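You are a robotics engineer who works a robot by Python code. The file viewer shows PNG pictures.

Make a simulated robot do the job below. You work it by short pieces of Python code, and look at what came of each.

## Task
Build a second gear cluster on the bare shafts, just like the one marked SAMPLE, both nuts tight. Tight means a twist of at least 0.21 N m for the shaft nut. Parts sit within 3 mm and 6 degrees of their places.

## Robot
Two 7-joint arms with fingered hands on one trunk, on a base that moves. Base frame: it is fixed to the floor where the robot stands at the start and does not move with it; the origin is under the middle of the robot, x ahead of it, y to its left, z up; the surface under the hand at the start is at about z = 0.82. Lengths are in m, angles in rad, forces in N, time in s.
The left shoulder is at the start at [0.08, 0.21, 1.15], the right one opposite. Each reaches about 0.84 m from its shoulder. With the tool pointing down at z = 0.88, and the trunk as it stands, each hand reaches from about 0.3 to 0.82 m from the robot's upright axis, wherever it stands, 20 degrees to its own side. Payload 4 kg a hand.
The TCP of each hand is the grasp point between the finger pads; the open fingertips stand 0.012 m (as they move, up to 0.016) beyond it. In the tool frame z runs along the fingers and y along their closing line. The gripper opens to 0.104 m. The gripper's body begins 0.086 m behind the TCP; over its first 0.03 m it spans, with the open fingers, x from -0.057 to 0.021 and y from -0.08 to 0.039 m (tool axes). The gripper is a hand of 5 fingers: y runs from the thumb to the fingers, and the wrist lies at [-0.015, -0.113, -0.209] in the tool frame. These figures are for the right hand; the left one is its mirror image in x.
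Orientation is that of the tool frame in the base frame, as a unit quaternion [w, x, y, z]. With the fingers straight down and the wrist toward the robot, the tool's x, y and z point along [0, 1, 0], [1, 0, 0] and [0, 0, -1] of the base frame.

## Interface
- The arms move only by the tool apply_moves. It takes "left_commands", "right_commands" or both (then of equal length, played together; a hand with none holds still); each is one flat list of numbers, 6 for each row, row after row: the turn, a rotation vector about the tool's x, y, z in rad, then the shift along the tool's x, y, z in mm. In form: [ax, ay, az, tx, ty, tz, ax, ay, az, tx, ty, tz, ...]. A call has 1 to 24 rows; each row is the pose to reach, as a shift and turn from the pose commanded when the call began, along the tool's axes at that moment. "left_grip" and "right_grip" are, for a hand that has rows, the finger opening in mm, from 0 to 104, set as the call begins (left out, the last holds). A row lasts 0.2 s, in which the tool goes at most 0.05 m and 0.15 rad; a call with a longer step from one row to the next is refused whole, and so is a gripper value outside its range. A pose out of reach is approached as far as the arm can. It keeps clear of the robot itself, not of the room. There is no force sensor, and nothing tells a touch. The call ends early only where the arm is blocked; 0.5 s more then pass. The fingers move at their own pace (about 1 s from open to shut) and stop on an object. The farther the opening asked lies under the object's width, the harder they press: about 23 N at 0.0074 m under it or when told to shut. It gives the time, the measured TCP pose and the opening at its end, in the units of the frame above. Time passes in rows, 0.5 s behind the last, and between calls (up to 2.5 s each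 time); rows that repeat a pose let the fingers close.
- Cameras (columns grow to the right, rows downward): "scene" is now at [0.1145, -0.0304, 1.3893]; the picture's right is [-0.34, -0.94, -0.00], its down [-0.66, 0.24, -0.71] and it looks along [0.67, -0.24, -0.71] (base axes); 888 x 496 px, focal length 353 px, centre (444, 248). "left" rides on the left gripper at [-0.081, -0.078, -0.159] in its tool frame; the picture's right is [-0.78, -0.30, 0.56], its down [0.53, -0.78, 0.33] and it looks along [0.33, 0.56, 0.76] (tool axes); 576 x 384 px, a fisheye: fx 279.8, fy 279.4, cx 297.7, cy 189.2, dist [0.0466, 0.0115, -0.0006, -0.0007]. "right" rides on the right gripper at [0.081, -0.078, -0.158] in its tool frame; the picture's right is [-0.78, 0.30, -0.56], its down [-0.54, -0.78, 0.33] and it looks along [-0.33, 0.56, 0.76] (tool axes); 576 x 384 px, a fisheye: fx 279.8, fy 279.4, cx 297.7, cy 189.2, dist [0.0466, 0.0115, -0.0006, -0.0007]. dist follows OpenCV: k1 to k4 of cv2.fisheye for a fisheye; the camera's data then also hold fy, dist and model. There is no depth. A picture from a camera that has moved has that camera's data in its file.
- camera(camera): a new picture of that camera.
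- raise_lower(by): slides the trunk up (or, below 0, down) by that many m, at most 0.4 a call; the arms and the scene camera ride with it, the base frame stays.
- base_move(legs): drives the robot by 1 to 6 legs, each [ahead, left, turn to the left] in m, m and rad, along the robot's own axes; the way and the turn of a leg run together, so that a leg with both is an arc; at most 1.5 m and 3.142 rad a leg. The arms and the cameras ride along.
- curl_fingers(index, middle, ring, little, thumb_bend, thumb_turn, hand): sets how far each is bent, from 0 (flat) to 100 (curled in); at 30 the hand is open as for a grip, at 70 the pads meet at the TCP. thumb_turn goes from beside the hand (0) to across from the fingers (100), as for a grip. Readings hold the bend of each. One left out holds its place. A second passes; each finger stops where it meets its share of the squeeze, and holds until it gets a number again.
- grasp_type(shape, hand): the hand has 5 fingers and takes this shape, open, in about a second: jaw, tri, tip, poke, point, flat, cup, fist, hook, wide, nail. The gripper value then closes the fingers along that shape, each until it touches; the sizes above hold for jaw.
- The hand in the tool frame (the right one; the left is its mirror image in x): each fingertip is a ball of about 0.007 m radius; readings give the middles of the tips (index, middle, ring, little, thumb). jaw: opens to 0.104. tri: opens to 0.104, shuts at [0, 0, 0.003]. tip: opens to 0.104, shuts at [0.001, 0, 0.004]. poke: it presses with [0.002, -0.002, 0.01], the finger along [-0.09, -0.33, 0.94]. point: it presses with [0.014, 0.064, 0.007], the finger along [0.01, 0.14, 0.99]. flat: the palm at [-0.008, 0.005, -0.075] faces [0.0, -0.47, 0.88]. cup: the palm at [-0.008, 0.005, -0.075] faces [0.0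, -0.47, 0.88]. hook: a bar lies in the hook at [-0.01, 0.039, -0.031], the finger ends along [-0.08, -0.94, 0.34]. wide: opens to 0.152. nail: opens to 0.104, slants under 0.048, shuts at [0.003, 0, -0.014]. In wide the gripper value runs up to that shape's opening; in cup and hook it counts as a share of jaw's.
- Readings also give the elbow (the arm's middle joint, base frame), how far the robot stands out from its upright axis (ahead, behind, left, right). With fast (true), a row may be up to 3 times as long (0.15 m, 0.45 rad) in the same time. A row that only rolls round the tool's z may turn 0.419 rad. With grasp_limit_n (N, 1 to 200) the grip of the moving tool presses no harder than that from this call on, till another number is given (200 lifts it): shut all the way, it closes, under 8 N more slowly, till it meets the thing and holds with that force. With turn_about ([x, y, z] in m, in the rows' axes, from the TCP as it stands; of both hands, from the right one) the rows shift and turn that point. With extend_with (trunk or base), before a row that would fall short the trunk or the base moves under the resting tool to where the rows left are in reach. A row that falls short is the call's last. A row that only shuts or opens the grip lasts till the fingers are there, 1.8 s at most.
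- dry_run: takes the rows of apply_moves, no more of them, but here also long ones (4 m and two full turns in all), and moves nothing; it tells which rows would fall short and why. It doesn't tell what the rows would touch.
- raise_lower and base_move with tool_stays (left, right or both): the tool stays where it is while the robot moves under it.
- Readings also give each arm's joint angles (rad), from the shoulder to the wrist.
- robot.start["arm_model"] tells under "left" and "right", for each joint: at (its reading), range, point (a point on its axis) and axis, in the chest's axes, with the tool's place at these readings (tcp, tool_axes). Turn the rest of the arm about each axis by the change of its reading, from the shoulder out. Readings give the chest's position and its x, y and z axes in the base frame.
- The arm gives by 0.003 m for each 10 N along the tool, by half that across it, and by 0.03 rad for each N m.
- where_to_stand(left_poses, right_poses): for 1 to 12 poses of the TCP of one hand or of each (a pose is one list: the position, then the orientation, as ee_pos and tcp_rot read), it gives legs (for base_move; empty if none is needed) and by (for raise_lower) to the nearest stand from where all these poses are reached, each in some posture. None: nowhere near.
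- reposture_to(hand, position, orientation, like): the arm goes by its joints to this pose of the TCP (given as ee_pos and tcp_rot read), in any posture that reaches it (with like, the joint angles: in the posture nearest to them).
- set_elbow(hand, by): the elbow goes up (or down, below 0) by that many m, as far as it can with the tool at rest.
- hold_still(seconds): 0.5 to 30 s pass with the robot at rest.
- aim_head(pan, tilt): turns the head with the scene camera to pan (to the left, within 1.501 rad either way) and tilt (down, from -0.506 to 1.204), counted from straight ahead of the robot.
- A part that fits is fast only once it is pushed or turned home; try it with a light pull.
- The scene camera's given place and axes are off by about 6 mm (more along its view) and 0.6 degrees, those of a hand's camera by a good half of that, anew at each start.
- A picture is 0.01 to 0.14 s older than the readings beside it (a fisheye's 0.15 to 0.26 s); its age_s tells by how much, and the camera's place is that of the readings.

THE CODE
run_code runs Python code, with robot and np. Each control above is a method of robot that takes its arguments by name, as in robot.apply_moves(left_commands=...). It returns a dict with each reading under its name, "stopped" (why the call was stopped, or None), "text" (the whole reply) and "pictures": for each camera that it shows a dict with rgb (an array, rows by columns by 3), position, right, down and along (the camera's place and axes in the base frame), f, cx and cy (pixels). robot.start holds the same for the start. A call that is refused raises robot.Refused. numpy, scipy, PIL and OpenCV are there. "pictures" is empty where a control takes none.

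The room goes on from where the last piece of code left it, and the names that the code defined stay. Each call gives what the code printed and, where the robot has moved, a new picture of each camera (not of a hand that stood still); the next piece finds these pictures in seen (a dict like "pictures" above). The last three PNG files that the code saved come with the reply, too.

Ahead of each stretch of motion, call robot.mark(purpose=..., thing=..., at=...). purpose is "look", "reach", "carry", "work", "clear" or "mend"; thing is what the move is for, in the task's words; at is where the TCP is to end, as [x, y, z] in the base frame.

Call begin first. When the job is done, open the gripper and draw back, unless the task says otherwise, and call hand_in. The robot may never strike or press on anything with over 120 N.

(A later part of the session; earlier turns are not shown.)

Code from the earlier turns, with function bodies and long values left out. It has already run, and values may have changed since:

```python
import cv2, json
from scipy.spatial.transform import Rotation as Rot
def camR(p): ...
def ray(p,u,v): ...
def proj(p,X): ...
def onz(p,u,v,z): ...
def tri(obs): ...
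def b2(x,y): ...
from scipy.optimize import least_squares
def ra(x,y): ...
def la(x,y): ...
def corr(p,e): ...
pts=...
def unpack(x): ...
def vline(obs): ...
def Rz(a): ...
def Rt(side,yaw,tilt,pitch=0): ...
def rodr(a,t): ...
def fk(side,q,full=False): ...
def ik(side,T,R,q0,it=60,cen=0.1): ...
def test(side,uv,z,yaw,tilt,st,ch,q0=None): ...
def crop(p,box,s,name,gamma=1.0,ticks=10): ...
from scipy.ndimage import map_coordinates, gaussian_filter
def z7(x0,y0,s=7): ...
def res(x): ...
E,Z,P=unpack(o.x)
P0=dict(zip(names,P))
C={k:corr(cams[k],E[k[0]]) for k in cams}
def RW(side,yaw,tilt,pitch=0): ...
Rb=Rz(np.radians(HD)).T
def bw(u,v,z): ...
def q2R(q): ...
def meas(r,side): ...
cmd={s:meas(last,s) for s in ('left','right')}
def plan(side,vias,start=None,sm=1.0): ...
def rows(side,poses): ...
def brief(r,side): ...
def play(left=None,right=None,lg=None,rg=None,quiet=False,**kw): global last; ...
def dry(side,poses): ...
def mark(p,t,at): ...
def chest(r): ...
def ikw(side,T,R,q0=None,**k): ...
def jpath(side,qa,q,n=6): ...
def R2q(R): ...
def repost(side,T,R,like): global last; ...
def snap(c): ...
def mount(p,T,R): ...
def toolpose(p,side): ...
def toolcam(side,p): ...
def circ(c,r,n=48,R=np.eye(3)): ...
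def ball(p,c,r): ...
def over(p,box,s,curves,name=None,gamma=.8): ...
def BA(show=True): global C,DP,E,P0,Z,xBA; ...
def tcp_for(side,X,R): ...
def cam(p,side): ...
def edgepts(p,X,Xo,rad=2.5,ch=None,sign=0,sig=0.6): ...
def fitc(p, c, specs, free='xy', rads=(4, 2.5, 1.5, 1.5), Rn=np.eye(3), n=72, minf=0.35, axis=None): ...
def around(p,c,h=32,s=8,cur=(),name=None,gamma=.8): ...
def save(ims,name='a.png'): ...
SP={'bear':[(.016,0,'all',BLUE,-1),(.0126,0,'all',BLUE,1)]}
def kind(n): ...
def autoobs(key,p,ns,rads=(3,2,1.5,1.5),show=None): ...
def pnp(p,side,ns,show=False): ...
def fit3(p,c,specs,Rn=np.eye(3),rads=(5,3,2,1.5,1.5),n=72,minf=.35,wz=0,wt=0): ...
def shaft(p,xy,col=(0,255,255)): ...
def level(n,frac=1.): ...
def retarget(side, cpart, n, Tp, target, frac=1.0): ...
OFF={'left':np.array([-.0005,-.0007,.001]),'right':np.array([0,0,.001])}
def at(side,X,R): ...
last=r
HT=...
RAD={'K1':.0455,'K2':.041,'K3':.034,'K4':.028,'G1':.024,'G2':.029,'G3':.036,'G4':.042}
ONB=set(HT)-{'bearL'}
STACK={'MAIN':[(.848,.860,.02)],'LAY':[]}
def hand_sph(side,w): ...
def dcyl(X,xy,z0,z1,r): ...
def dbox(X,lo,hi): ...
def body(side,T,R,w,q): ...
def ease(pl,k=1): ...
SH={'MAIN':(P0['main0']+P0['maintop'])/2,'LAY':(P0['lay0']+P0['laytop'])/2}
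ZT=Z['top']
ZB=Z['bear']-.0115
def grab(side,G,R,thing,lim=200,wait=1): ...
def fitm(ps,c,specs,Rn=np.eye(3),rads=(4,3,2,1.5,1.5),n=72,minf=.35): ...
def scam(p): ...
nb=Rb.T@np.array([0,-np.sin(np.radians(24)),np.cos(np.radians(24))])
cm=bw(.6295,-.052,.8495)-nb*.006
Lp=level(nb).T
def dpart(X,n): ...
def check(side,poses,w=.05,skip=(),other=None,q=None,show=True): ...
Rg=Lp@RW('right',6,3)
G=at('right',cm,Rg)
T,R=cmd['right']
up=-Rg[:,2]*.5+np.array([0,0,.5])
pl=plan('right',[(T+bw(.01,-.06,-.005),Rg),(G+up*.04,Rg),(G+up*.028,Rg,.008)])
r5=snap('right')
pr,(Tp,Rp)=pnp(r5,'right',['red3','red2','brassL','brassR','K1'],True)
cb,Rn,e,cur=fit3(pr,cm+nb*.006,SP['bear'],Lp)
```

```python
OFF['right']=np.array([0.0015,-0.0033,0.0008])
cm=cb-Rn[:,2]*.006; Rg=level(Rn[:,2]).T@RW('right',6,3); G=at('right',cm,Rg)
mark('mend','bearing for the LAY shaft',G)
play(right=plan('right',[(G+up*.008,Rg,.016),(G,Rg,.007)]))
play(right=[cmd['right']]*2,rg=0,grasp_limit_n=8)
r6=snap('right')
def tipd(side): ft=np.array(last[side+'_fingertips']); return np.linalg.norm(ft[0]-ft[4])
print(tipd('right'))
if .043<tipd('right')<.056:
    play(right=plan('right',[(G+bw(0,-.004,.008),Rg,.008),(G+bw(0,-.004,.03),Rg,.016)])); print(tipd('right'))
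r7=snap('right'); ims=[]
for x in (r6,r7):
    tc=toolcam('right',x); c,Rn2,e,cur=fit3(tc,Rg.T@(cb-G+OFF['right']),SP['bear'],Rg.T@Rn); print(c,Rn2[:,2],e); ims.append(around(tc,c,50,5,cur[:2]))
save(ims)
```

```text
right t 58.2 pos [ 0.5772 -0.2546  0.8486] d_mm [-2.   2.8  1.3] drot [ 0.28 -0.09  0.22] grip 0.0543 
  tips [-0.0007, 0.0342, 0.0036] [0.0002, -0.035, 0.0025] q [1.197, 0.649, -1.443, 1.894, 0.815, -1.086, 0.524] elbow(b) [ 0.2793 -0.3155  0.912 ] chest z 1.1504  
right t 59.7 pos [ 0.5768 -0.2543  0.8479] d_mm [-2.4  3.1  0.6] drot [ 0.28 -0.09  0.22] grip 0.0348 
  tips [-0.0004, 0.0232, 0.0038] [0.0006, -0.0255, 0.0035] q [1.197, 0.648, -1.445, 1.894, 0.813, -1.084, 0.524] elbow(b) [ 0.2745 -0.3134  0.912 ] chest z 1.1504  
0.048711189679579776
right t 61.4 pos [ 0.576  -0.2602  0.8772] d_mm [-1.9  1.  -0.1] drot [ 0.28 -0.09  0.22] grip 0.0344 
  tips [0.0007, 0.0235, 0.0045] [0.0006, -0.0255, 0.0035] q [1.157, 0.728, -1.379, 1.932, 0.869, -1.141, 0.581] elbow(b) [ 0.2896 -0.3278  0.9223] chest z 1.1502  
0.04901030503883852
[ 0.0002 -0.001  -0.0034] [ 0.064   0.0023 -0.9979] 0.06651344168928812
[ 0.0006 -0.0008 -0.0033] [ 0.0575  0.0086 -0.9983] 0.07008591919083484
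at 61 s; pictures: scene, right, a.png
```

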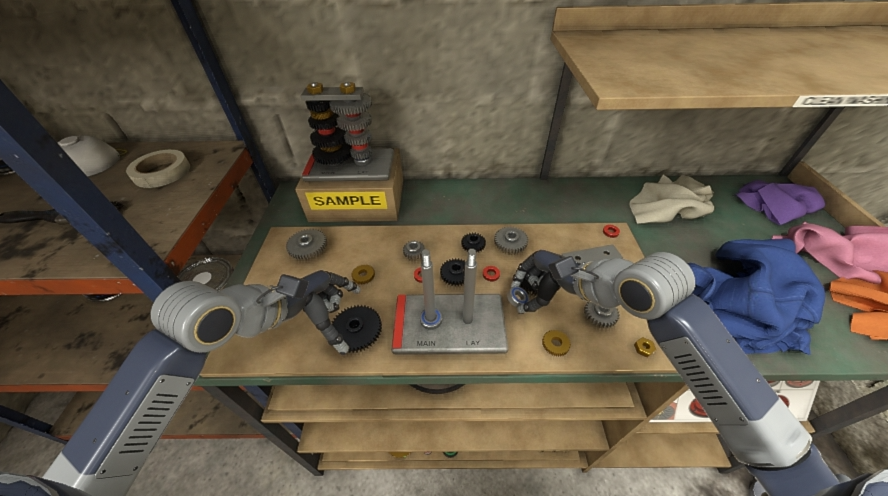

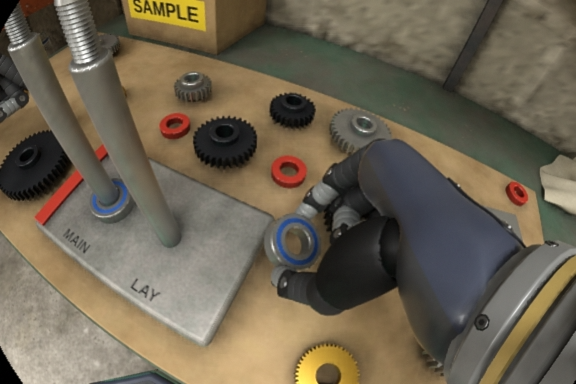

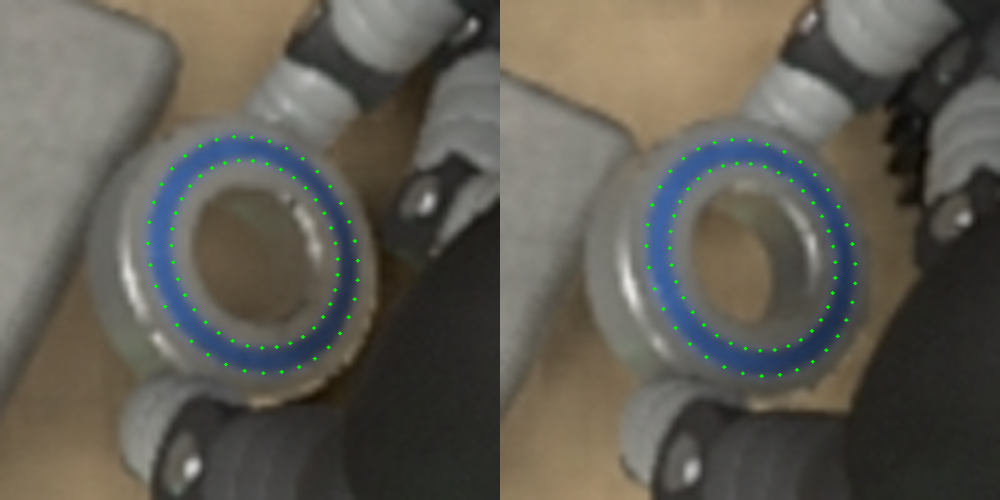

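```python
def place(side,ih,R0_,xy,ztop,h):
    c,n=ih; R=level(R0_@n)@R0_; return np.r_[xy,ztop-h/2]-R@(c-n*h/2)+OFF[side],R
ih=(c,Rn2[:,2]); OFF['right']=np.array([0.0003,-0.0035,0.0005])
H,R=place('right',ih,RW('right',0,3),SH['LAY'],ZT+.012+.006,.012); T=cmd['right'][0]
pl=plan('right',[(T*[1,1,0]+bw(-.01,.015,H[2]-.01),R),(H+bw(0,-.02,.012),R,.04),(H,R,.012)])
check('right',pl,.04); mark('carry','bearing for the LAY shaft',H-[0,0,.186]); play(right=ease(pl))
```

```text
9 rows; ik err 0.0000 margin 0.14; LAY 12(r8 s4)
right t 63.6 pos [ 0.5794 -0.1644  1.0426] d_mm [-0.3  1.2  0.5] drot [-0.04 -0.18  0.02] grip 0.034 
  tips [0.0007, 0.0235, 0.0045] [0.0006, -0.0255, 0.0035] q [0.435, 1.66, -1.234, 1.925, 1.112, -1.728, 1.407] elbow(b) [ 0.4902 -0.2852  1.1732] chest z 1.153
at 64 s; pictures: scene, right
```

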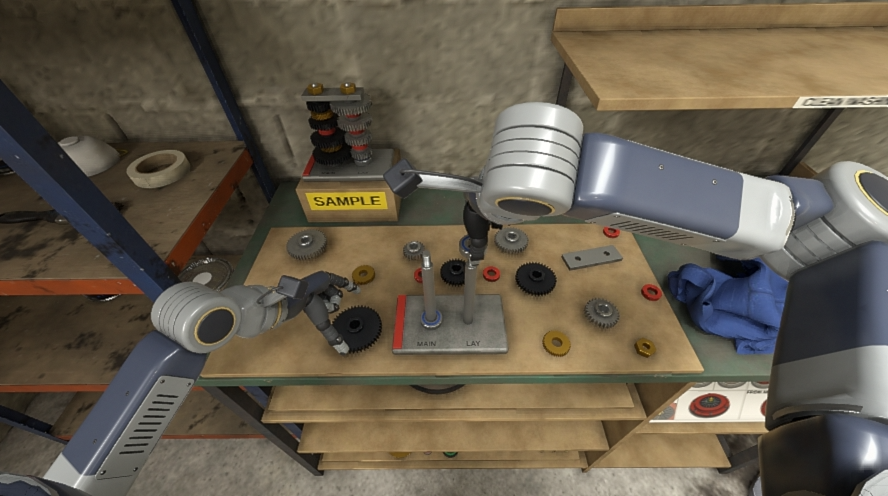

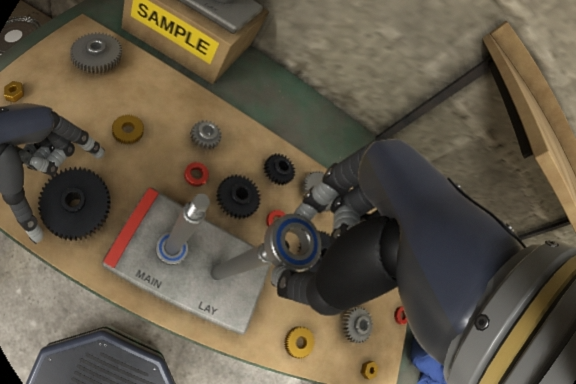

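```python
r8=snap('right'); pr,(Tp,Rp)=pnp(r8,'right',['red3','red2','brassL','brassR','K1','K3'],True); print(cmd['right'][0]-Tp,np.degrees(Rot.from_matrix(Rp@cmd['right'][1].T).as_rotvec()))
c9,Rn,e,cur=fit3(pr,Tp+Rp@ih[0],SP['bear']); print(c9,SH['LAY'],Rb@Rn[:,2],e,Rp.T@(c9-Tp))
over(r8,(170,190,370,384),5,cur[:2]+shaft(pr,SH['MAIN'])+shaft(pr,SH['LAY']),'a.png');
```

```text
pnp [-0.0005 -0.0003 -0.0023 -0.0009 -0.001   0.0015] [-0.1  0.1 -0.1  0.4  0.  -0.1  0.1 -0.1 -0.1 -0.2  0.1  0.1]
[ 0.     -0.0024  0.0004] [ 0.0194 -0.1387 -0.0825]
[ 0.5791 -0.162   1.0448] [ 0.5787 -0.1615] [ 0.     -0.0009  1.    ] 0.07930393281485365 [ 0.0011 -0.0009 -0.0031]
at 66 s; pictures: a.png
```

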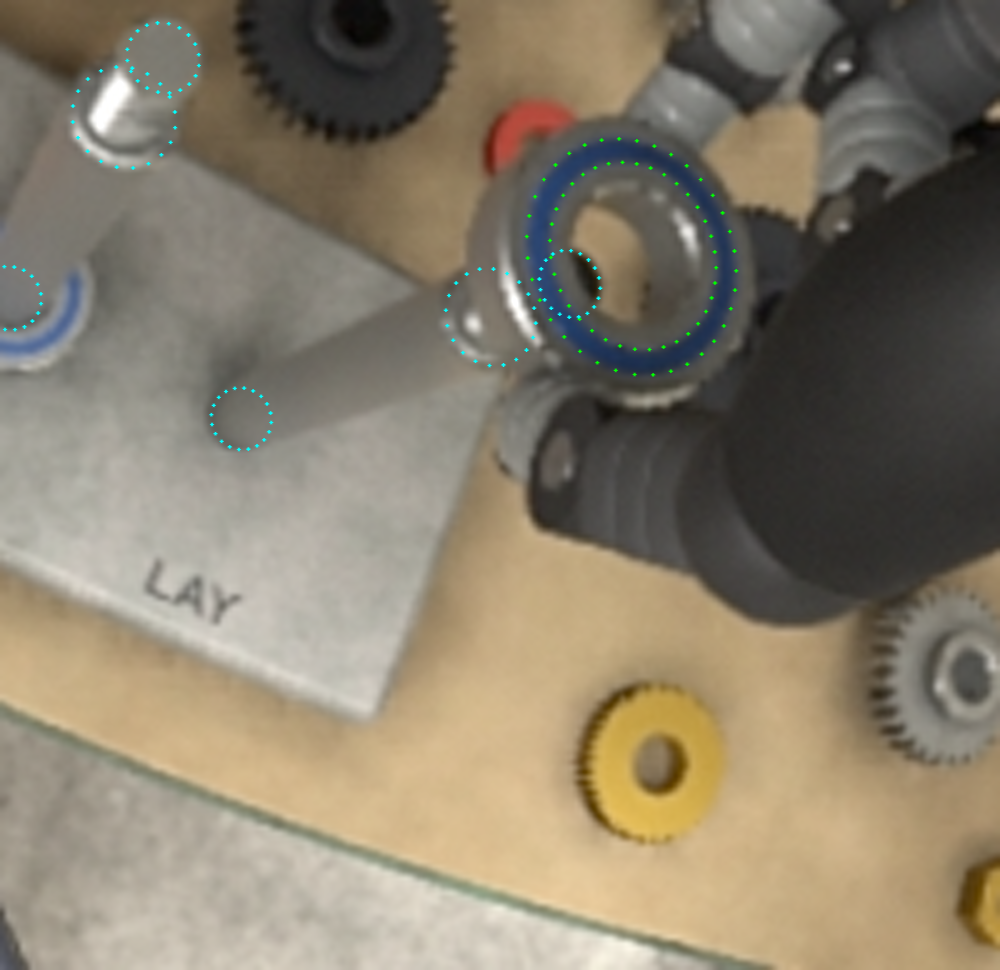

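```python
OFF['right']=cmd['right'][0]-Tp; ih=(Rp.T@(c9-Tp),Rp.T@Rn[:,2])
T1,R1=place('right',ih,cmd['right'][1],SH['LAY'],ZT-.027+.012+.004,.012)
T2=T1-[0,0,.012]
pl=plan('right',[(T1,R1,.014),(T2,R1,.006)]); r=play(right=pl)
dz=r['right_ee_pos'][2]-cmd['right'][0][2]
r9=snap('right'); tc=toolcam('right',r9); c,Rn2,e,cur=fit3(tc,ih[0],SP['bear'],level(ih[1]).T); print(dz,c,ih[0])
if dz<.002 and np.linalg.norm(c-ih[0])<.002:
    pc=ih[0]-ih[1]*.006; R3=RW('right',0,28,2); z0=(T2+R1@pc)[2]-OFF['right'][2]
    f=lambda z,R:np.r_[SH['LAY'],z]-R@pc+OFF['right']
    Rm=RW('right',0,16,1)
    pl=plan('right',[(f(z0-.008,Rm),Rm,.02),(f(z0-.035,R3),R3,.02),(f(.872,R3),R3,.026),(f(.8595,R3),R3,.007)])
    check('right',pl,.036); play(right=pl)
```

```text
right t 69.1 pos [ 0.5779 -0.1649  1.0018] d_mm [-1.4  0.2  0.6] drot [-0.11 -0.12  0.02] grip 0.0351 
  tips [-0.0002, 0.0233, 0.0031] [0.0006, -0.0255, 0.0035] q [0.449, 1.569, -1.333, 1.972, 1.002, -1.677, 1.447] elbow(b) [ 0.4923 -0.2872  1.1445] chest z 1.1531  
0.000590066146159085 [ 0.0006 -0.0008 -0.0034] [ 0.0011 -0.0009 -0.0031]
11 rows; ik err 0.0000 margin 0.40; base 2(r10 s0), LAY 4(r0 s8)
right t 71.9 pos [ 0.5769 -0.1635  0.862 ] d_mm [-2.1  2.7 -0. ] drot [-0.2  -0.1  -0.08] grip 0.0352 
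  tips [0.0001, 0.0215, 0.0034] [0.0006, -0.0255, 0.0035] q [0.888, 1.011, -1.681, 2.005, 0.599, -1.065, 1.368] elbow(b) [ 0.373  -0.3508  0.994 ] chest z 1.1502
at 72 s; pictures: scene, right
```

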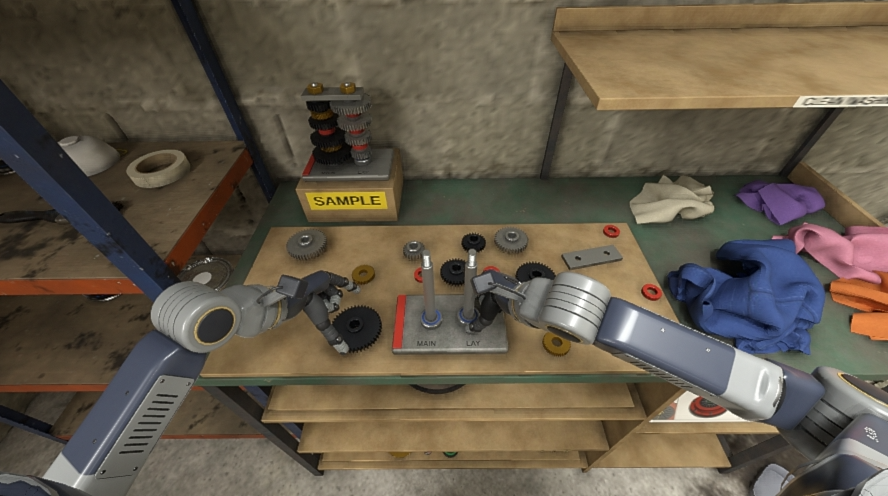

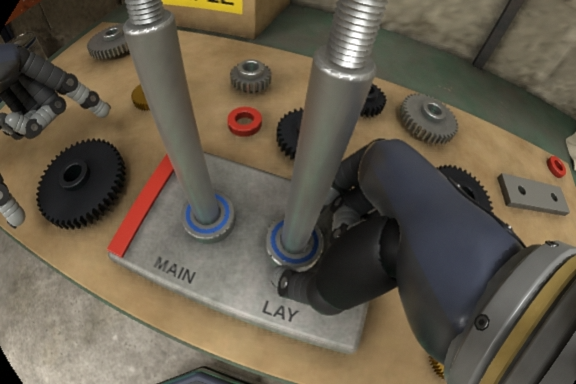

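```python
STACK['LAY']=[(.848,.860,.02)]; OFF['right']=np.array([0.0008,-0.0033,0.0007])
T,R=cmd['right']
for yaw in (20,35,50):
    Rg=RW('right',yaw,30,1); Hg=at('right',[*P0['G1'],.876],Rg)
    pl=plan('right',[(T+bw(0,-.035,.03),R,.02),(bw(.72,-.02,.925),RW('right',yaw*.6,30,1)),(Hg+[0,0,.015],Rg),(Hg,Rg,.01)])
    print(yaw,end=' '); check('right',pl+[(Hg-[0,0,.032],Rg)],.064,skip=('G1','LAYstack'))
    print(ikw('right',Hg,Rg,cen=0.05)[3][3])
```

```text
20 13 rows; ik err 0.0000 margin 0.54; red3 3(r12 s4), base 8(r0 s0), LAY 21(r0 s8)
[ 0.5013 -0.2183  1.0515]
35 13 rows; ik err 0.0000 margin 0.54; red3 6(r12 s4), base 8(r0 s0), LAY 21(r0 s8), K3 23(r12 s5)
[ 0.5102 -0.1904  1.0584]
50 14 rows; ik err 0.0000 margin 0.06; base 8(r0 s0), shelf 9(r7 s18), red3 14(r13 s4), LAY 21(r0 s8), K3 24(r13 s5)
[ 0.5208 -0.1286  1.0804]
at 72 s; pictures: none, as the robot has not moved
```

```python
Rg=RW('right',40,30,1); Hg=at('right',[*P0['G1'],.876],Rg)
pl=plan('right',[(T+bw(0,-.035,.03),R,.02),(bw(.72,-.02,.92),RW('right',20,30,1)),(Hg+[0,0,.015],Rg),(Hg,Rg,.01)])
check('right',pl,.062,skip=('G1','LAYstack'))
mark('clear','bearing for the LAY shaft',T); play(right=[(T,R)],rg=62,quiet=True)
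mark('reach','smallest grey gear',Hg-[0,0,.031]); play(right=ease(pl))
```

```text
12 rows; ik err 0.0000 margin 0.54; base 8(r0 s0), LAY 21(r0 s8)
right t 77.2 pos [ 0.7816 -0.1199  0.8792] d_mm [-1.9  2.3  0.2] drot [ 0.01  0.01 -0.05] grip 0.0623 
  tips [0.0004, 0.0384, 0.004] [-0.0005, -0.0389, 0.0033] q [0.08, 1.292, -1.239, 0.621, 1.782, -1.009, -0.211] elbow(b) [ 0.5135 -0.1823  1.0602] chest z 1.1485
at 77 s; pictures: scene, right
```

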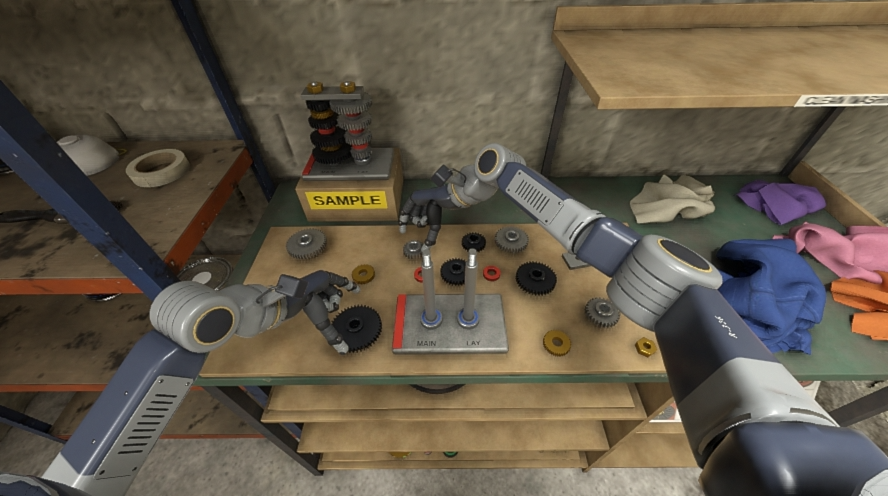

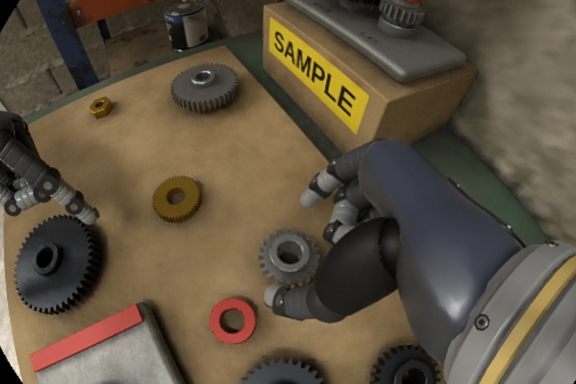

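```python
r10=snap('right'); pr,(Tp,Rp)=pnp(r10,'right',['red3','red2','brassL','K1'],True); print(cmd['right'][0]-Tp)
c=np.r_[P0['G1'],Z['hub']]
around(pr,c,50,9,[(pr,circ(c+[0,0,h],r_,40)) for h,r_ in ((0,.0093),(0,.0145),(-.008,.024),(-.021,.024))],'a.png');
```

```text
pnp [-0.0001 -0.0016  0.0005  0.0005  0.0005  0.0006] [-0.1  0.   0.2 -0.1 -0.   0.1]
[ 0.0006 -0.0028  0.002 ]
at 79 s; pictures: a.png
```

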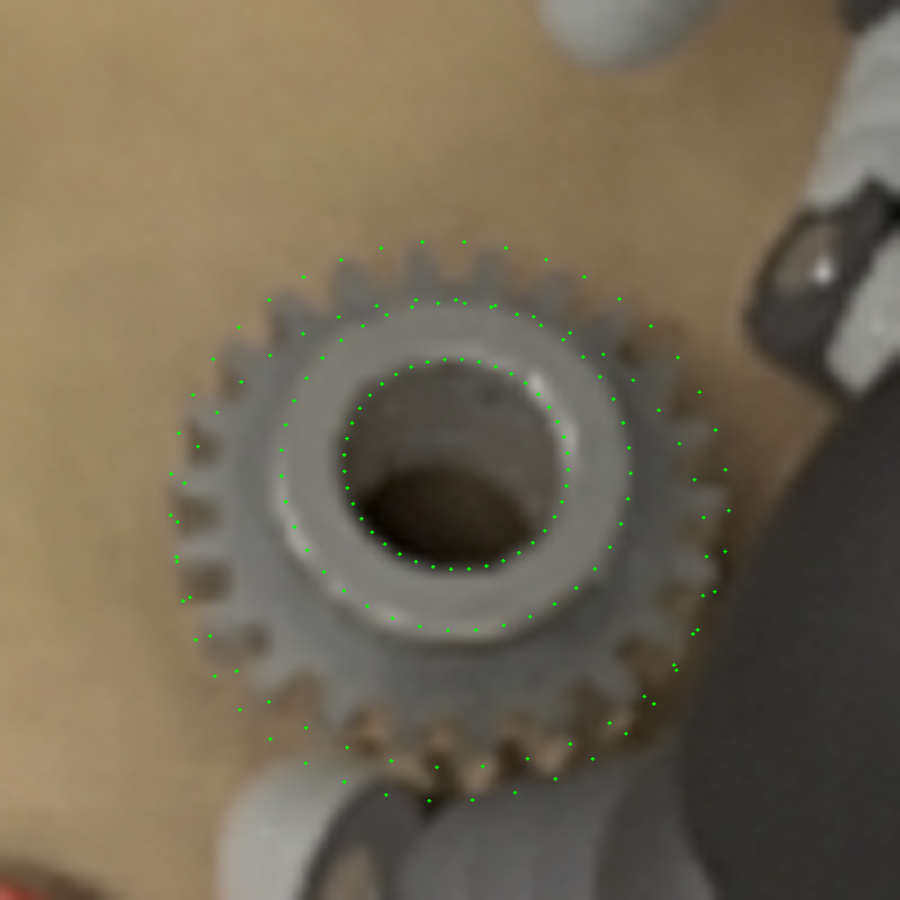

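```python
HH=.0075
def teeth_sig(p,c,Rn,rp,n=720):
    X=circ(c-Rn[:,2]*HH,rp,n,Rn); u=proj(p,X); im=p['rgb'].astype(np.float32)
    g=lambda u:np.stack([map_coordinates(im[...,k],[u[:,1],u[:,0]],order=1,mode='nearest') for k in range(3)],1)
    face=g(proj(p,circ(c-Rn[:,2]*HH,rp-.0038,n,Rn))); from scipy.ndimage import gaussian_filter1d as gf
    s=-np.linalg.norm(g(u)-gf(face,4,axis=0,mode='wrap'),axis=1); w=n/(rp*1000)
    s=s-gf(s,w*.7,mode='wrap'); return s/(np.sqrt(gf(s*s,w,mode='wrap'))+2)
def phase(p,c,Rn,N):
    s=teeth_sig(p,c,Rn,N/1000); t=np.linspace(0,2*np.pi,len(s),endpoint=False); z=(s*np.exp(1j*N*t)).mean(); return np.angle(z)/N,abs(z)
def gear_model(N):
    rp=N/1000; P=[];Nn=[]
    for k in range(N):
        a=2*np.pi*k/N; er=np.array([np.cos(a),np.sin(a),0]); et=np.array([-np.sin(a),np.cos(a),0])
        for sg in (1,-1):
            for dr in (-.0007,.0007):
                P.append(er*(rp+dr)+et*sg*(.00135-dr*.22)-[0,0,HH]); Nn.append(et*sg*.97+er*.22)
        a+=np.pi/N; er=np.array([np.cos(a),np.sin(a),0]); P.append(er*(rp-.0023)-[0,0,HH]); Nn.append(er)
    nt=len(P)
    for r_,sg in ((.0095,-1),(.0149,1)):
        for a in np.linspace(0,2*np.pi,40,endpoint=False):
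            er=np.array([np.cos(a),np.sin(a),0]); P.append(er*r_); Nn.append(er*sg)
    return np.array(P),np.array(Nn),nt
def edge_at(p,X,Nn,rad,signed=None):
    u=proj(p,X); up=np.cross(Nn[0],Nn[1]) if False else None
    return u
def gedges(p,X,Tn,Nn,rad,nt):
    u=proj(p,X); t=proj(p,X+Tn*1e-4)-u; nn=np.stack([t[:,1],-t[:,0]],1); nn/=np.linalg.norm(nn,axis=1)[:,None]; nn*=np.sign((nn*(proj(p,X+Nn*1e-4)-u)).sum(1))[:,None]
    im=cv2.GaussianBlur(p['rgb'].astype(np.float32),(0,0),.4); s=np.arange(-rad-.5,rad+.51,.25); G=u[:,None]+nn[:,None]*s[None,:,None]
    pr=np.stack([map_coordinates(im[...,k],[G[...,1],G[...,0]],order=3,mode='nearest',prefilter=False) for k in range(3)],-1)
    g=np.linalg.norm(pr[:,4:]-pr[:,:-4],axis=2); s=s[2:-2]; i=g.argmax(1); ok=(i>0)&(i<len(s)-1); i=np.clip(i,1,len(s)-2); k=np.arange(len(u))
    a_,b_,c_=g[k,i-1],g[k,i],g[k,i+1]; d=s[i]+.125*(a_-c_)/np.minimum(a_-2*b_+c_,-1e-6)
    return u+nn*d[:,None],nn,np.where(ok,np.clip(b_/10,0,1),0)
def fitgear(p,c,Rn,N,search=.004,fixtilt=False,verbose=False):
    c=np.array(c,float); Rn=Rn.copy()
    if search:   # coarse: hub circles and tooth signal
        best=[]; im=cv2.GaussianBlur(p['rgb'].astype(np.float32),(0,0),.7); gx=cv2.Sobel(im,-1,1,0)/8; gy=cv2.Sobel(im,-1,0,1)/8
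        X=np.vstack([circ(c,.0095,40,Rn),circ(c,.0149,40,Rn)]); u0=proj(p,X); uc=proj(p,c); nn=(u0-uc)/np.linalg.norm(u0-uc,axis=1)[:,None]
        for dx in np.arange(-search,search+1e-6,.0005):
            for dy in np.arange(-search,search+1e-6,.0005):
                d=Rn@[dx,dy,0]; u=np.round(u0+proj(p,c+d)-uc).astype(int); u[:,0]=u[:,0].clip(0,575);u[:,1]=u[:,1].clip(0,383)
                best.append((np.sqrt(np.linalg.norm(gx[u[:,1],u[:,0]]*nn[:,:1]+gy[u[:,1],u[:,0]]*nn[:,1:],axis=1)).mean(),dx,dy))
        best.sort(reverse=True); cand=[(b[0]/best[0][0]+phase(p,c+Rn@[b[1],b[2],0],Rn,N)[1],b[1],b[2]) for b in best[:20]]; _,dx,dy=max(cand); c=c+Rn@[dx,dy,0]
    ph,amp=phase(p,c,Rn,N); Rn=Rn@Rz(ph); P,Nn,nt=gear_model(N); Tn=np.cross([0,0,1],Nn)
    for rad in (1.75,1.5,1.5,1.25,1.25,1.0,1.0):
        e,nn,w=gedges(p,c+P@Rn.T,Tn@Rn.T,Nn@Rn.T,rad,nt)
        un=lambda x:(c+x[:3],Rn@Rot.from_rotvec(x[3:]*20).as_matrix())
        def f(x):
            c2,R2=un(x); return np.r_[((proj(p,c2+P@R2.T)-e)*nn).sum(1)*w,x*50,x[3:5]*(1e5 if fixtilt else 0)]
        o=least_squares(f,np.zeros(6),x_scale=1e-3,loss='cauchy',f_scale=.3); c,Rn=un(o.x)
    amp=phase(p,c,Rn,N)[1]
    return c,Rn,(round(float(np.median(np.abs(o.fun[:len(w)][w>.3]))),2),round(float(amp),2),round(float((w>.3).mean()),2)),[(p,c+P@Rn.T)]
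def count(p,n):
    c=np.r_[P0[n],Z['hub']]; return sorted([(round(float(phase(p,c,np.eye(3),N)[1]),2),N) for N in range(20,48)],reverse=True)[:2]
print(count(pr,'G1'),count(C['l16'],'K1'),count(C['r2'],'G3'),count(C['l8'],'G4'),count(C['l12'],'K2'),count(C['l12'],'G2'),count(C['l4'],'K3'),count(C['r2'],'K4'))
ims=[]
for p_,n,N in ((pr,'G1',22),(C['l16'],'K1',44)):
    c0=np.r_[P0[n],Z['hub']]; c,Rn,q,cur=fitgear(p_,c0+[.002,-.002,0],Rot.from_rotvec([.03,.02,0]).as_matrix(),N); print((c-c0)*1000,Rn[:,2],q); ims.append(around(p_,c,38 if N<30 else 66,9 if N<30 else 5,cur))
save(ims)
```

```text
[(0.35, 22), (0.16, 23)] [(0.29, 44), (0.18, 43)] [(0.54, 35), (0.2, 37)] [(0.44, 41), (0.17, 44)] [(0.19, 38), (0.17, 36)] [(0.31, 28), (0.27, 29)] [(0.31, 31), (0.2, 32)] [(0.46, 25), (0.18, 26)]
[-0.0127  0.4932 -1.3661] [-0.0252  0.01    0.9996] (0.18, 0.35, 0.93)
[-0.1888 -0.1896  0.5424] [-0.0054 -0.0243  0.9997] (0.17, 0.29, 0.59)
at 79 s; pictures: a.png
```

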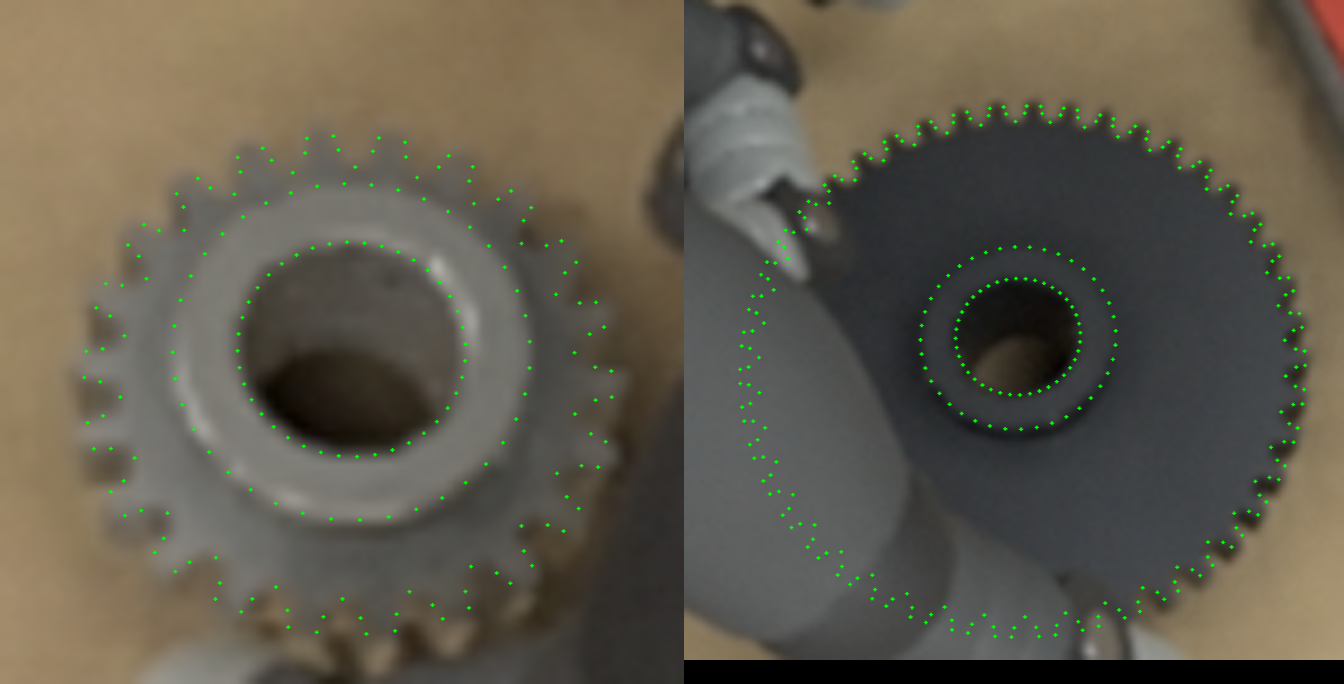

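```python
NT={'G1':22,'G2':28,'G3':35,'G4':41,'K1':44,'K2':38,'K3':31,'K4':25}
for n in NT: RAD[n]=NT[n]/1000+.002
HG=.027; BIAS={}
OFF['right']=cmd['right'][0]-Tp
c0=np.r_[P0['G1'],Z['hub']]; c,Rn,q,cur=fitgear(pr,c0,np.eye(3),22); BIAS['G1']=(Rp.T@(c-c0),Rp.T@(Rn[:,2]-[0,0,1])); print(BIAS)
R=cmd['right'][1]; G=at('right',[*P0['G1'],.845],R); ih=(R.T@(c0-G+OFF['right']),R.T@[0,0,1.])
gap=grab('right',G,R,'smallest grey gear',lim=12,wait=2)
def inhand(side,n,ih,search=.004):
    p=snap(side); tc=toolcam(side,p); b=BIAS.get(n,(0,0))
    c,Rn,q,cur=fitgear(tc,ih[0]+b[0],level(ih[1]).T if ih[1][2]>0 else level(-ih[1]).T@np.diag([1,-1,-1.]),NT[n],search)
    nn=Rn[:,2]-b[1]; nn/=np.linalg.norm(nn); c=c-b[0]
    print('in hand shift mm',np.round((c-ih[0])*1000,1),'tilt change deg',np.round(np.degrees(nn-ih[1]),1),q)
    return (c,nn),Rn,around(tc,c,int(NT[n]*1.3+14),520//int(2*(NT[n]*1.3+14)),cur),p
ih1,_,im1,_=inhand('right','G1',ih)
if gap>.044:
    mark('carry','smallest grey gear',[*SH['LAY'],.877])
    play(right=plan('right',[(G+[0,0,.008],R,.008),(G+[0,0,.03],R,.016)])); ih2,_,im2,_=inhand('right','G1',ih1); save([im1,im2]); ONB.discard('G1')
```

```text
{'G1': (array([-0.0003,  0.0002,  0.0014]), array([ 0.0154, -0.02  ,  0.0098]))}
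right t 80.4 pos [ 0.7814 -0.1204  0.8498] d_mm [-1.9  1.3  0.5] drot [ 0.01  0.01 -0.05] grip 0.0623 
  tips [0.0004, 0.0384, 0.004] [-0.0005, -0.0389, 0.0033] q [0.054, 1.244, -1.22, 0.567, 1.777, -0.983, -0.274] elbow(b) [ 0.5065 -0.1739  1.0468] chest z 1.1485  
right t 82.1 pos [ 0.7815 -0.1208  0.8498] d_mm [-1.8  0.9  0.5] drot [ 0.01  0.01 -0.05] grip 0.0367 
  tips [0.001, 0.0237, 0.0037] [-0.0004, -0.0276, 0.0028] q [0.056, 1.244, -1.22, 0.569, 1.777, -0.983, -0.274] elbow(b) [ 0.5065 -0.1739  1.0468] chest z 1.1485  
tip distance 0.05132699095018137
in hand shift mm [ 0.  -0.4  0.8] tilt change deg [-0.4  0.  -0.2] (0.18, 0.32, 0.87)
right t 83.4 pos [ 0.7817 -0.1199  0.8785] d_mm [-1.6  1.8 -0.8] drot [ 0.01  0.01 -0.05] grip 0.0367 
  tips [0.0005, 0.0241, 0.004] [-0.0004, -0.0276, 0.0028] q [0.077, 1.286, -1.215, 0.625, 1.754, -1.016, -0.204] elbow(b) [ 0.5111 -0.1814  1.0578] chest z 1.1485  
in hand shift mm [ 0.1 -0.3 -0.5] tilt change deg [0.6 0.6 0.3] (0.21, 0.38, 0.84)
at 83 s; pictures: scene, right, a.png
```

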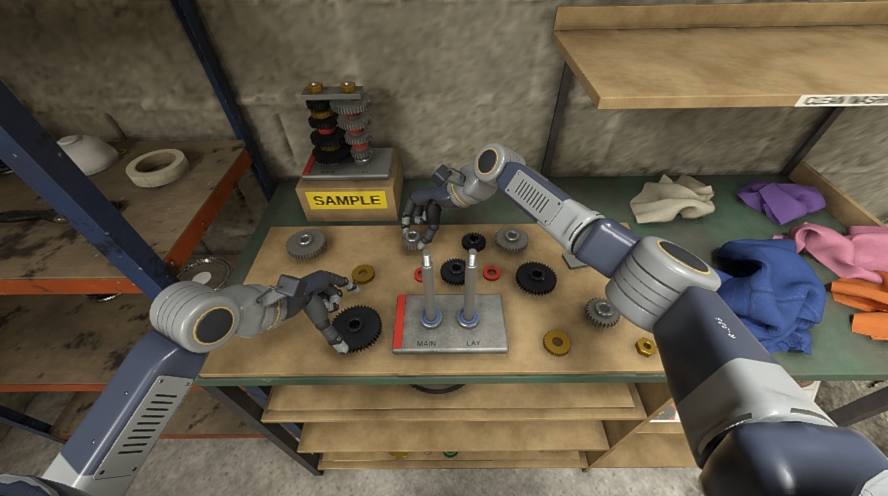

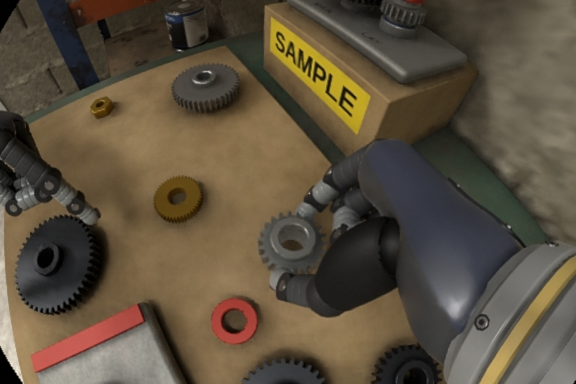

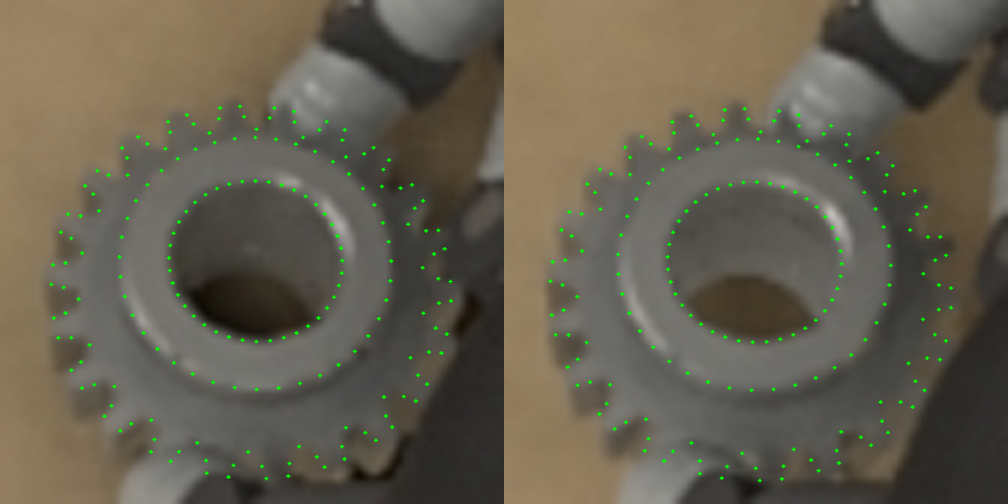

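```python
OFF['right']=np.array([0.0006,-0.003,0.0007])
H,R=place('right',ih2,RW('right',5,30,1),SH['LAY'],ZT+HG+.006,HG); T=cmd['right'][0]
pl=plan('right',[(bw(.72,.085,H[2]+.0),RW('right',25,30,1)),(H+bw(.02,0,.012),R,.04),(H,R,.012)])
check('right',pl,.04); play(right=ease(pl))
```

```text
11 rows; ik err 0.0000 margin 0.55; LAY 17(r9 s4)
right t 88.6 pos [ 0.5788 -0.1662  1.0489] d_mm [-2.1  0.9 -1.1] drot [-0.18  0.03  0.24] grip 0.0366 
  tips [-0.0006, 0.0228, 0.004] [0.0003, -0.0272, 0.0031] q [0.85, 1.665, -1.307, 2.026, 1.344, -1.073, 1.37] elbow(b) [ 0.4127 -0.3806  1.1709] chest z 1.1481
at 89 s; pictures: scene, right
```

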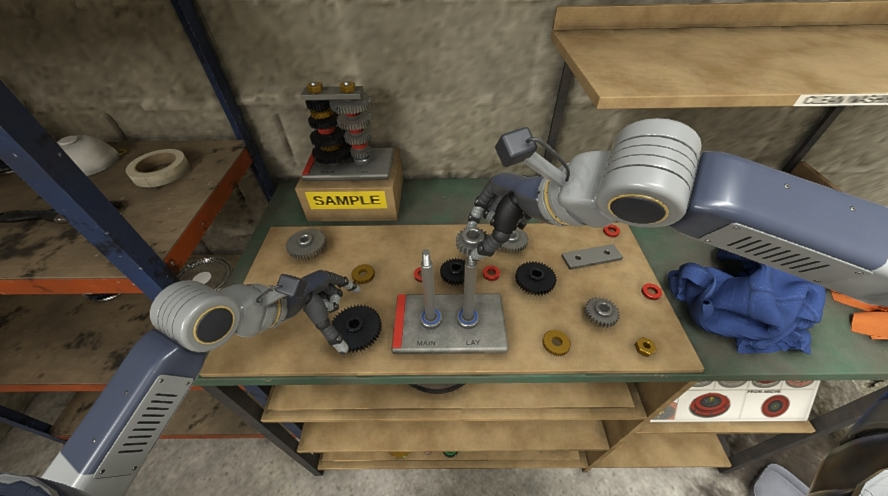

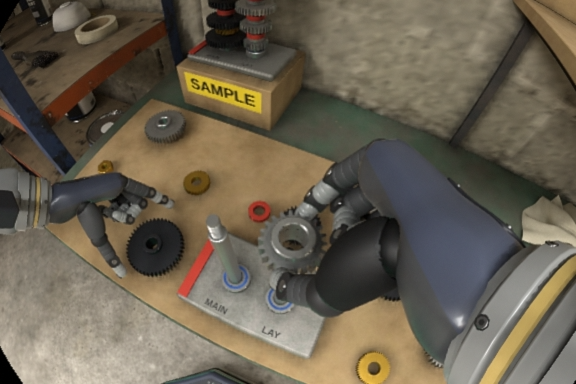

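```python
REF=lambda:[n for n in ONB if kind(n) in('red','brass','K')]
def locate(side,p,excl=()):
    T,R=toolpose(p,side); pc=cam(p,side); s=hand_sph(side,.06)[:17]; Xs=T+s[:,:3]@R.T; ns=[]
    for n in REF():
        if n in excl: continue
        X=np.r_[P0[n],Z[pts[n][0]]]; d=X-pc['position']; L=np.linalg.norm(d); d/=L
        if n[0]=='K' and d[2]>-.7: continue
        blk=np.vstack([np.c_[Xs,s[:,3]],[[*T,.035]]]+[[[*SH[k],z,.008] for z in np.arange(.86,1.03,.012)] for k in SH]); v=blk[:,:3]-pc['position']; t=v@d
        if (np.linalg.norm(v-t[:,None]*d,axis=1)-blk[:,3]-.012*t/L)[(t>0)&(t<L)].min(initial=1)>0: ns.append(n)
    print(ns,end=' '); return pnp(p,side,ns,True)
ih3,Rn,im,p=inhand('right','G1',ih2); pr,(Tp,Rp)=locate('right',p); print('off',cmd['right'][0]-Tp,np.degrees(Rot.from_matrix(Rp@cmd['right'][1].T).as_rotvec()))
print('bottom off axis',(Tp+Rp@(ih3[0]-ih3[1]*HG))-np.r_[SH['LAY'],ZT])
save([im,over(p,(180,190,340,320),4,shaft(pr,SH['MAIN'])+shaft(pr,SH['LAY']))])
```

```text
in hand shift mm [-0.4  0.5  0.4] tilt change deg [ 0.1 -0.9  0.1] (0.22, 0.31, 0.84)
['K1', 'brassR', 'brassL'] pnp [-0.0015 -0.0008  0.0003  0.0004 -0.0005  0.0013] [-0.1 -0.1 -0.1  0.   0.1  0.1]
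off [-0.     -0.0024  0.0006] [-0.0513 -0.0476  0.1699]
bottom off axis [ 0.0014 -0.0011  0.0055]
at 91 s; pictures: a.png
```

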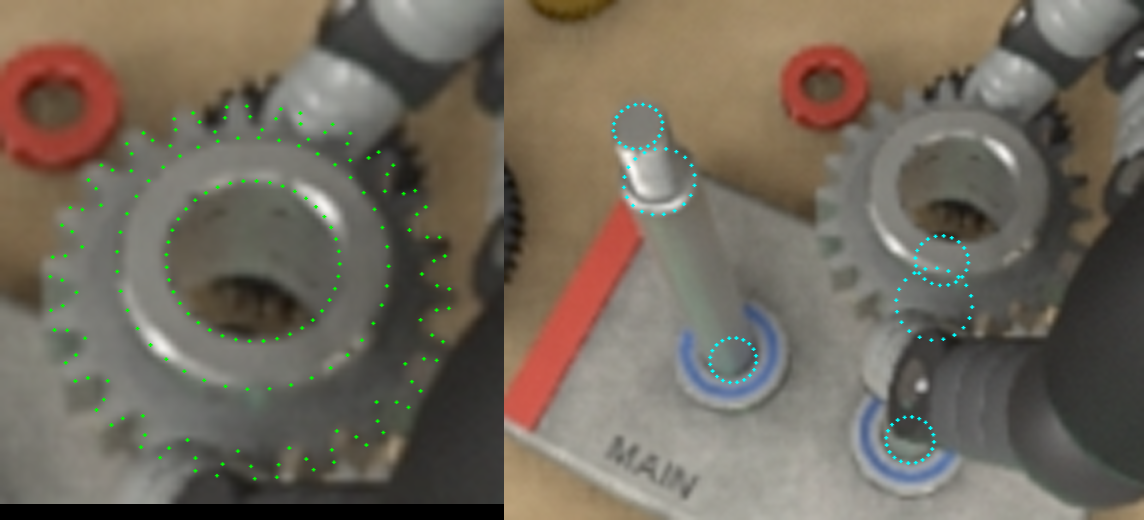

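```python
def avg(a,b,w=.5):
    n=a[1]*(1-w)+b[1]*w; return a[0]*(1-w)+b[0]*w,n/np.linalg.norm(n)
def insert(side,n,sh,ih,zseat,h=HG,R0_=None,meas_=None):
    R0_=cmd[side][1] if R0_ is None else R0_
    f=lambda zb:place(side,ih,R0_,SH[sh],zb+h,h)
    T0,R=f(ZT+.001); T1=f(ZT-.027+.004)[0]; T2=f(ZT-.027-.007)[0]
    r=play(**{side:plan(side,[(T0,R,.008),(T1,R,.014),(T2,R,.006)])},quiet=True)
    d=np.array(r[side+'_ee_pos'])-cmd[side][0]; print('at shoulder d',np.round(d*1000,1),r[side+'_fingertips'][0],r[side+'_fingertips'][4])
    ih2,Rn,im,p=(meas_ or inhand)(side,n,ih); save([im])
    if d[2]>.0025 or abs((ih2[0]-ih[0])@ih[1])>.003: print('NOT FREE'); return False
    Ts=f(zseat)[0]
    if Ts[2]<T2[2]-.001:
        pl=plan(side,([(Ts+[0,0,.01],R,.028)] if Ts[2]<T2[2]-.02 else [])+[(Ts,R,.007)]); play(**{side:pl})
    return True
OFF['right']=cmd['right'][0]-Tp
ihG1=avg(ih2,ih3,.6)
insert('right','G1','LAY',ihG1,Z['base']+.0115+.0005)
```

```text
at shoulder d [-0.4  1.   0.4] [-0.0006, 0.0228, 0.004] [0.0003, -0.0272, 0.0031]
in hand shift mm [ 0.3 -0.2 -1. ] tilt change deg [-0.4  0.2 -0.2] (0.21, 0.3, 0.8)
right t 96.4 pos [ 0.5783 -0.1654  0.8764] d_mm [-1.7  0.8 -0.4] drot [-0.12  0.02  0.12] grip 0.0363 
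  tips [0.0001, 0.0247, 0.0042] [0.0007, -0.0276, 0.0025] q [0.895, 1.267, -1.789, 2.002, 0.745, -0.82, 1.442] elbow(b) [ 0.3945 -0.3741  1.0675] chest z 1.1498
at 96 s; pictures: scene, right, a.png
```

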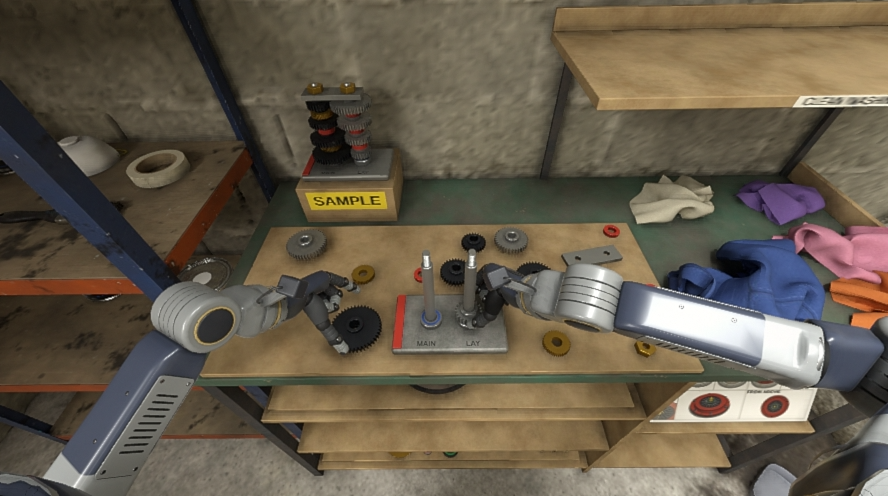

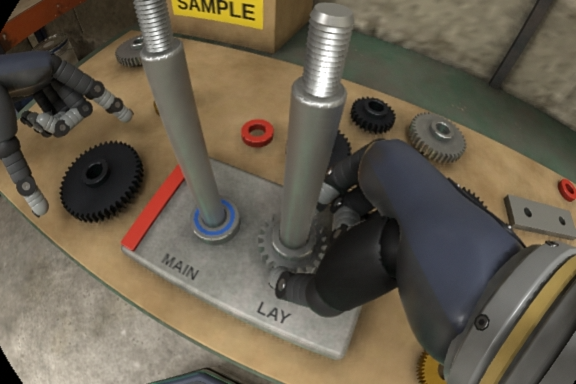

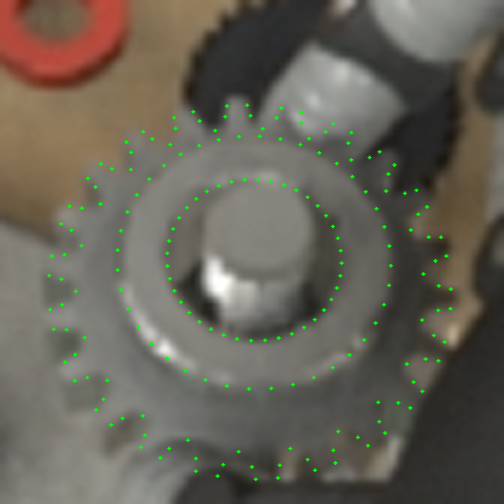

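```python
r11=snap('right'); ZS=Z['base']+.0115
STACK['LAY']+=[(ZS,ZS+.0195,.024),(ZS,ZS+HG,.015)]
T,R=cmd['right']; Rg=RW('right',-10,0,0); Hg=np.r_[P0['red1'],.868]+OFF['right']
pl=plan('right',[(T+bw(0,-.04,.025),R,.02),(Hg+bw(0,.08,.035),RW('right',-6,10)),(Hg+[0,0,.01],Rg,.035),(Hg,Rg,.01)])
check('right',pl,.06,skip=('LAYstack',))
mark('clear','smallest grey gear',T); play(right=[(T,R)],rg=58,quiet=True)
mark('reach','red spacer',Hg-[0,0,.035]); play(right=pl)
r=robot.grasp_type(shape='nail',hand='right'); last=r; print(r['right_fingertips'],r['right_grip_width'])
```

```text
13 rows; ik err 0.0000 margin 0.54; LAY 20(r0 s4), base 22(r0 s0), red1 23(r12 s4)
right t 103.0 pos [ 0.5191 -0.5242  0.8688] d_mm [-3.   0.5  0.2] drot [0.   0.   0.03] grip 0.058 
  tips [-0.0002, 0.0359, 0.0041] [0.0013, -0.0367, 0.0029] q [1.314, 1.653, -1.897, 1.679, 1.145, -0.717, 0.799] elbow(b) [ 0.2882 -0.435   1.1785] chest z 1.1478  
[[0.0, 0.0575, 0.0014], [-0.0078, -0.0039, -0.0469], [-0.025, -0.0079, -0.0552], [-0.035, -0.0081, -0.062], [0.0006, -0.0591, 0.0021]] 0.0986
at 104 s; pictures: scene, right
```

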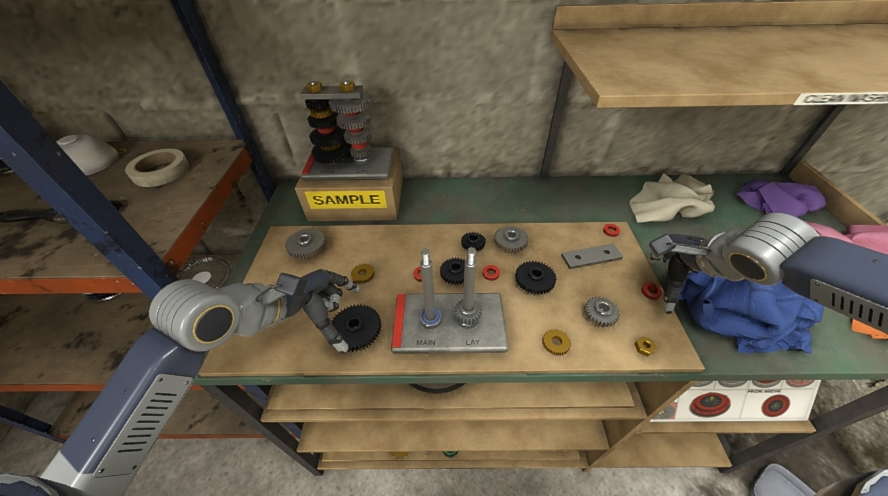

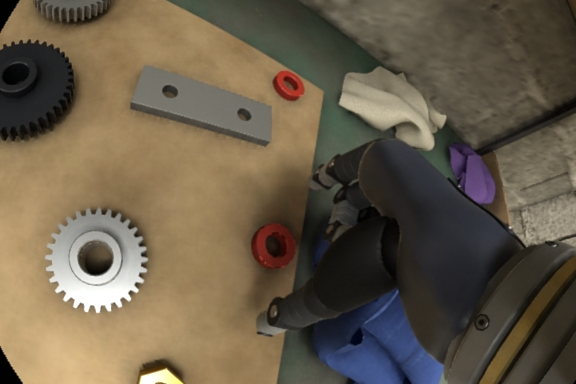

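```python
r12=snap('right'); pr,(Tp,Rp)=pnp(r12,'right',['red1','red4','K2'],True); print(cmd['right'][0]-Tp)
c,rs,e,cur=fitc(pr,[*P0['red1'],Z['red']],SP['red'],'xy'); print(c,P0['red1'])
OFF['right']=cmd['right'][0]-Tp
G=np.r_[c[:2],.850]+OFF['right']-Rg@[0.001,-.0005,0]
play(right=plan('right',[(G,Rg,.005)]),rg=44)
```

```text
pnp [-0.0001 -0.001  -0.0003 -0.0015 -0.0013  0.0056] [ 0.   0.5 -0.7 -0.1  0.2 -0.3]
[ 0.0017 -0.0026  0.0017]
[ 0.5225 -0.5224  0.84  ] [ 0.5221 -0.5224]
right t 107.9 pos [ 0.5217 -0.5249  0.8513] d_mm [-2.4  1.1 -0.4] drot [0.   0.   0.03] grip 0.0406 
  tips [0.0008, 0.0276, -0.0122] [0.0007, -0.0256, -0.0159] q [1.3, 1.607, -1.918, 1.655, 1.094, -0.703, 0.813] elbow(b) [ 0.2901 -0.4348  1.1653] chest z 1.1478
at 108 s; pictures: scene, right
```

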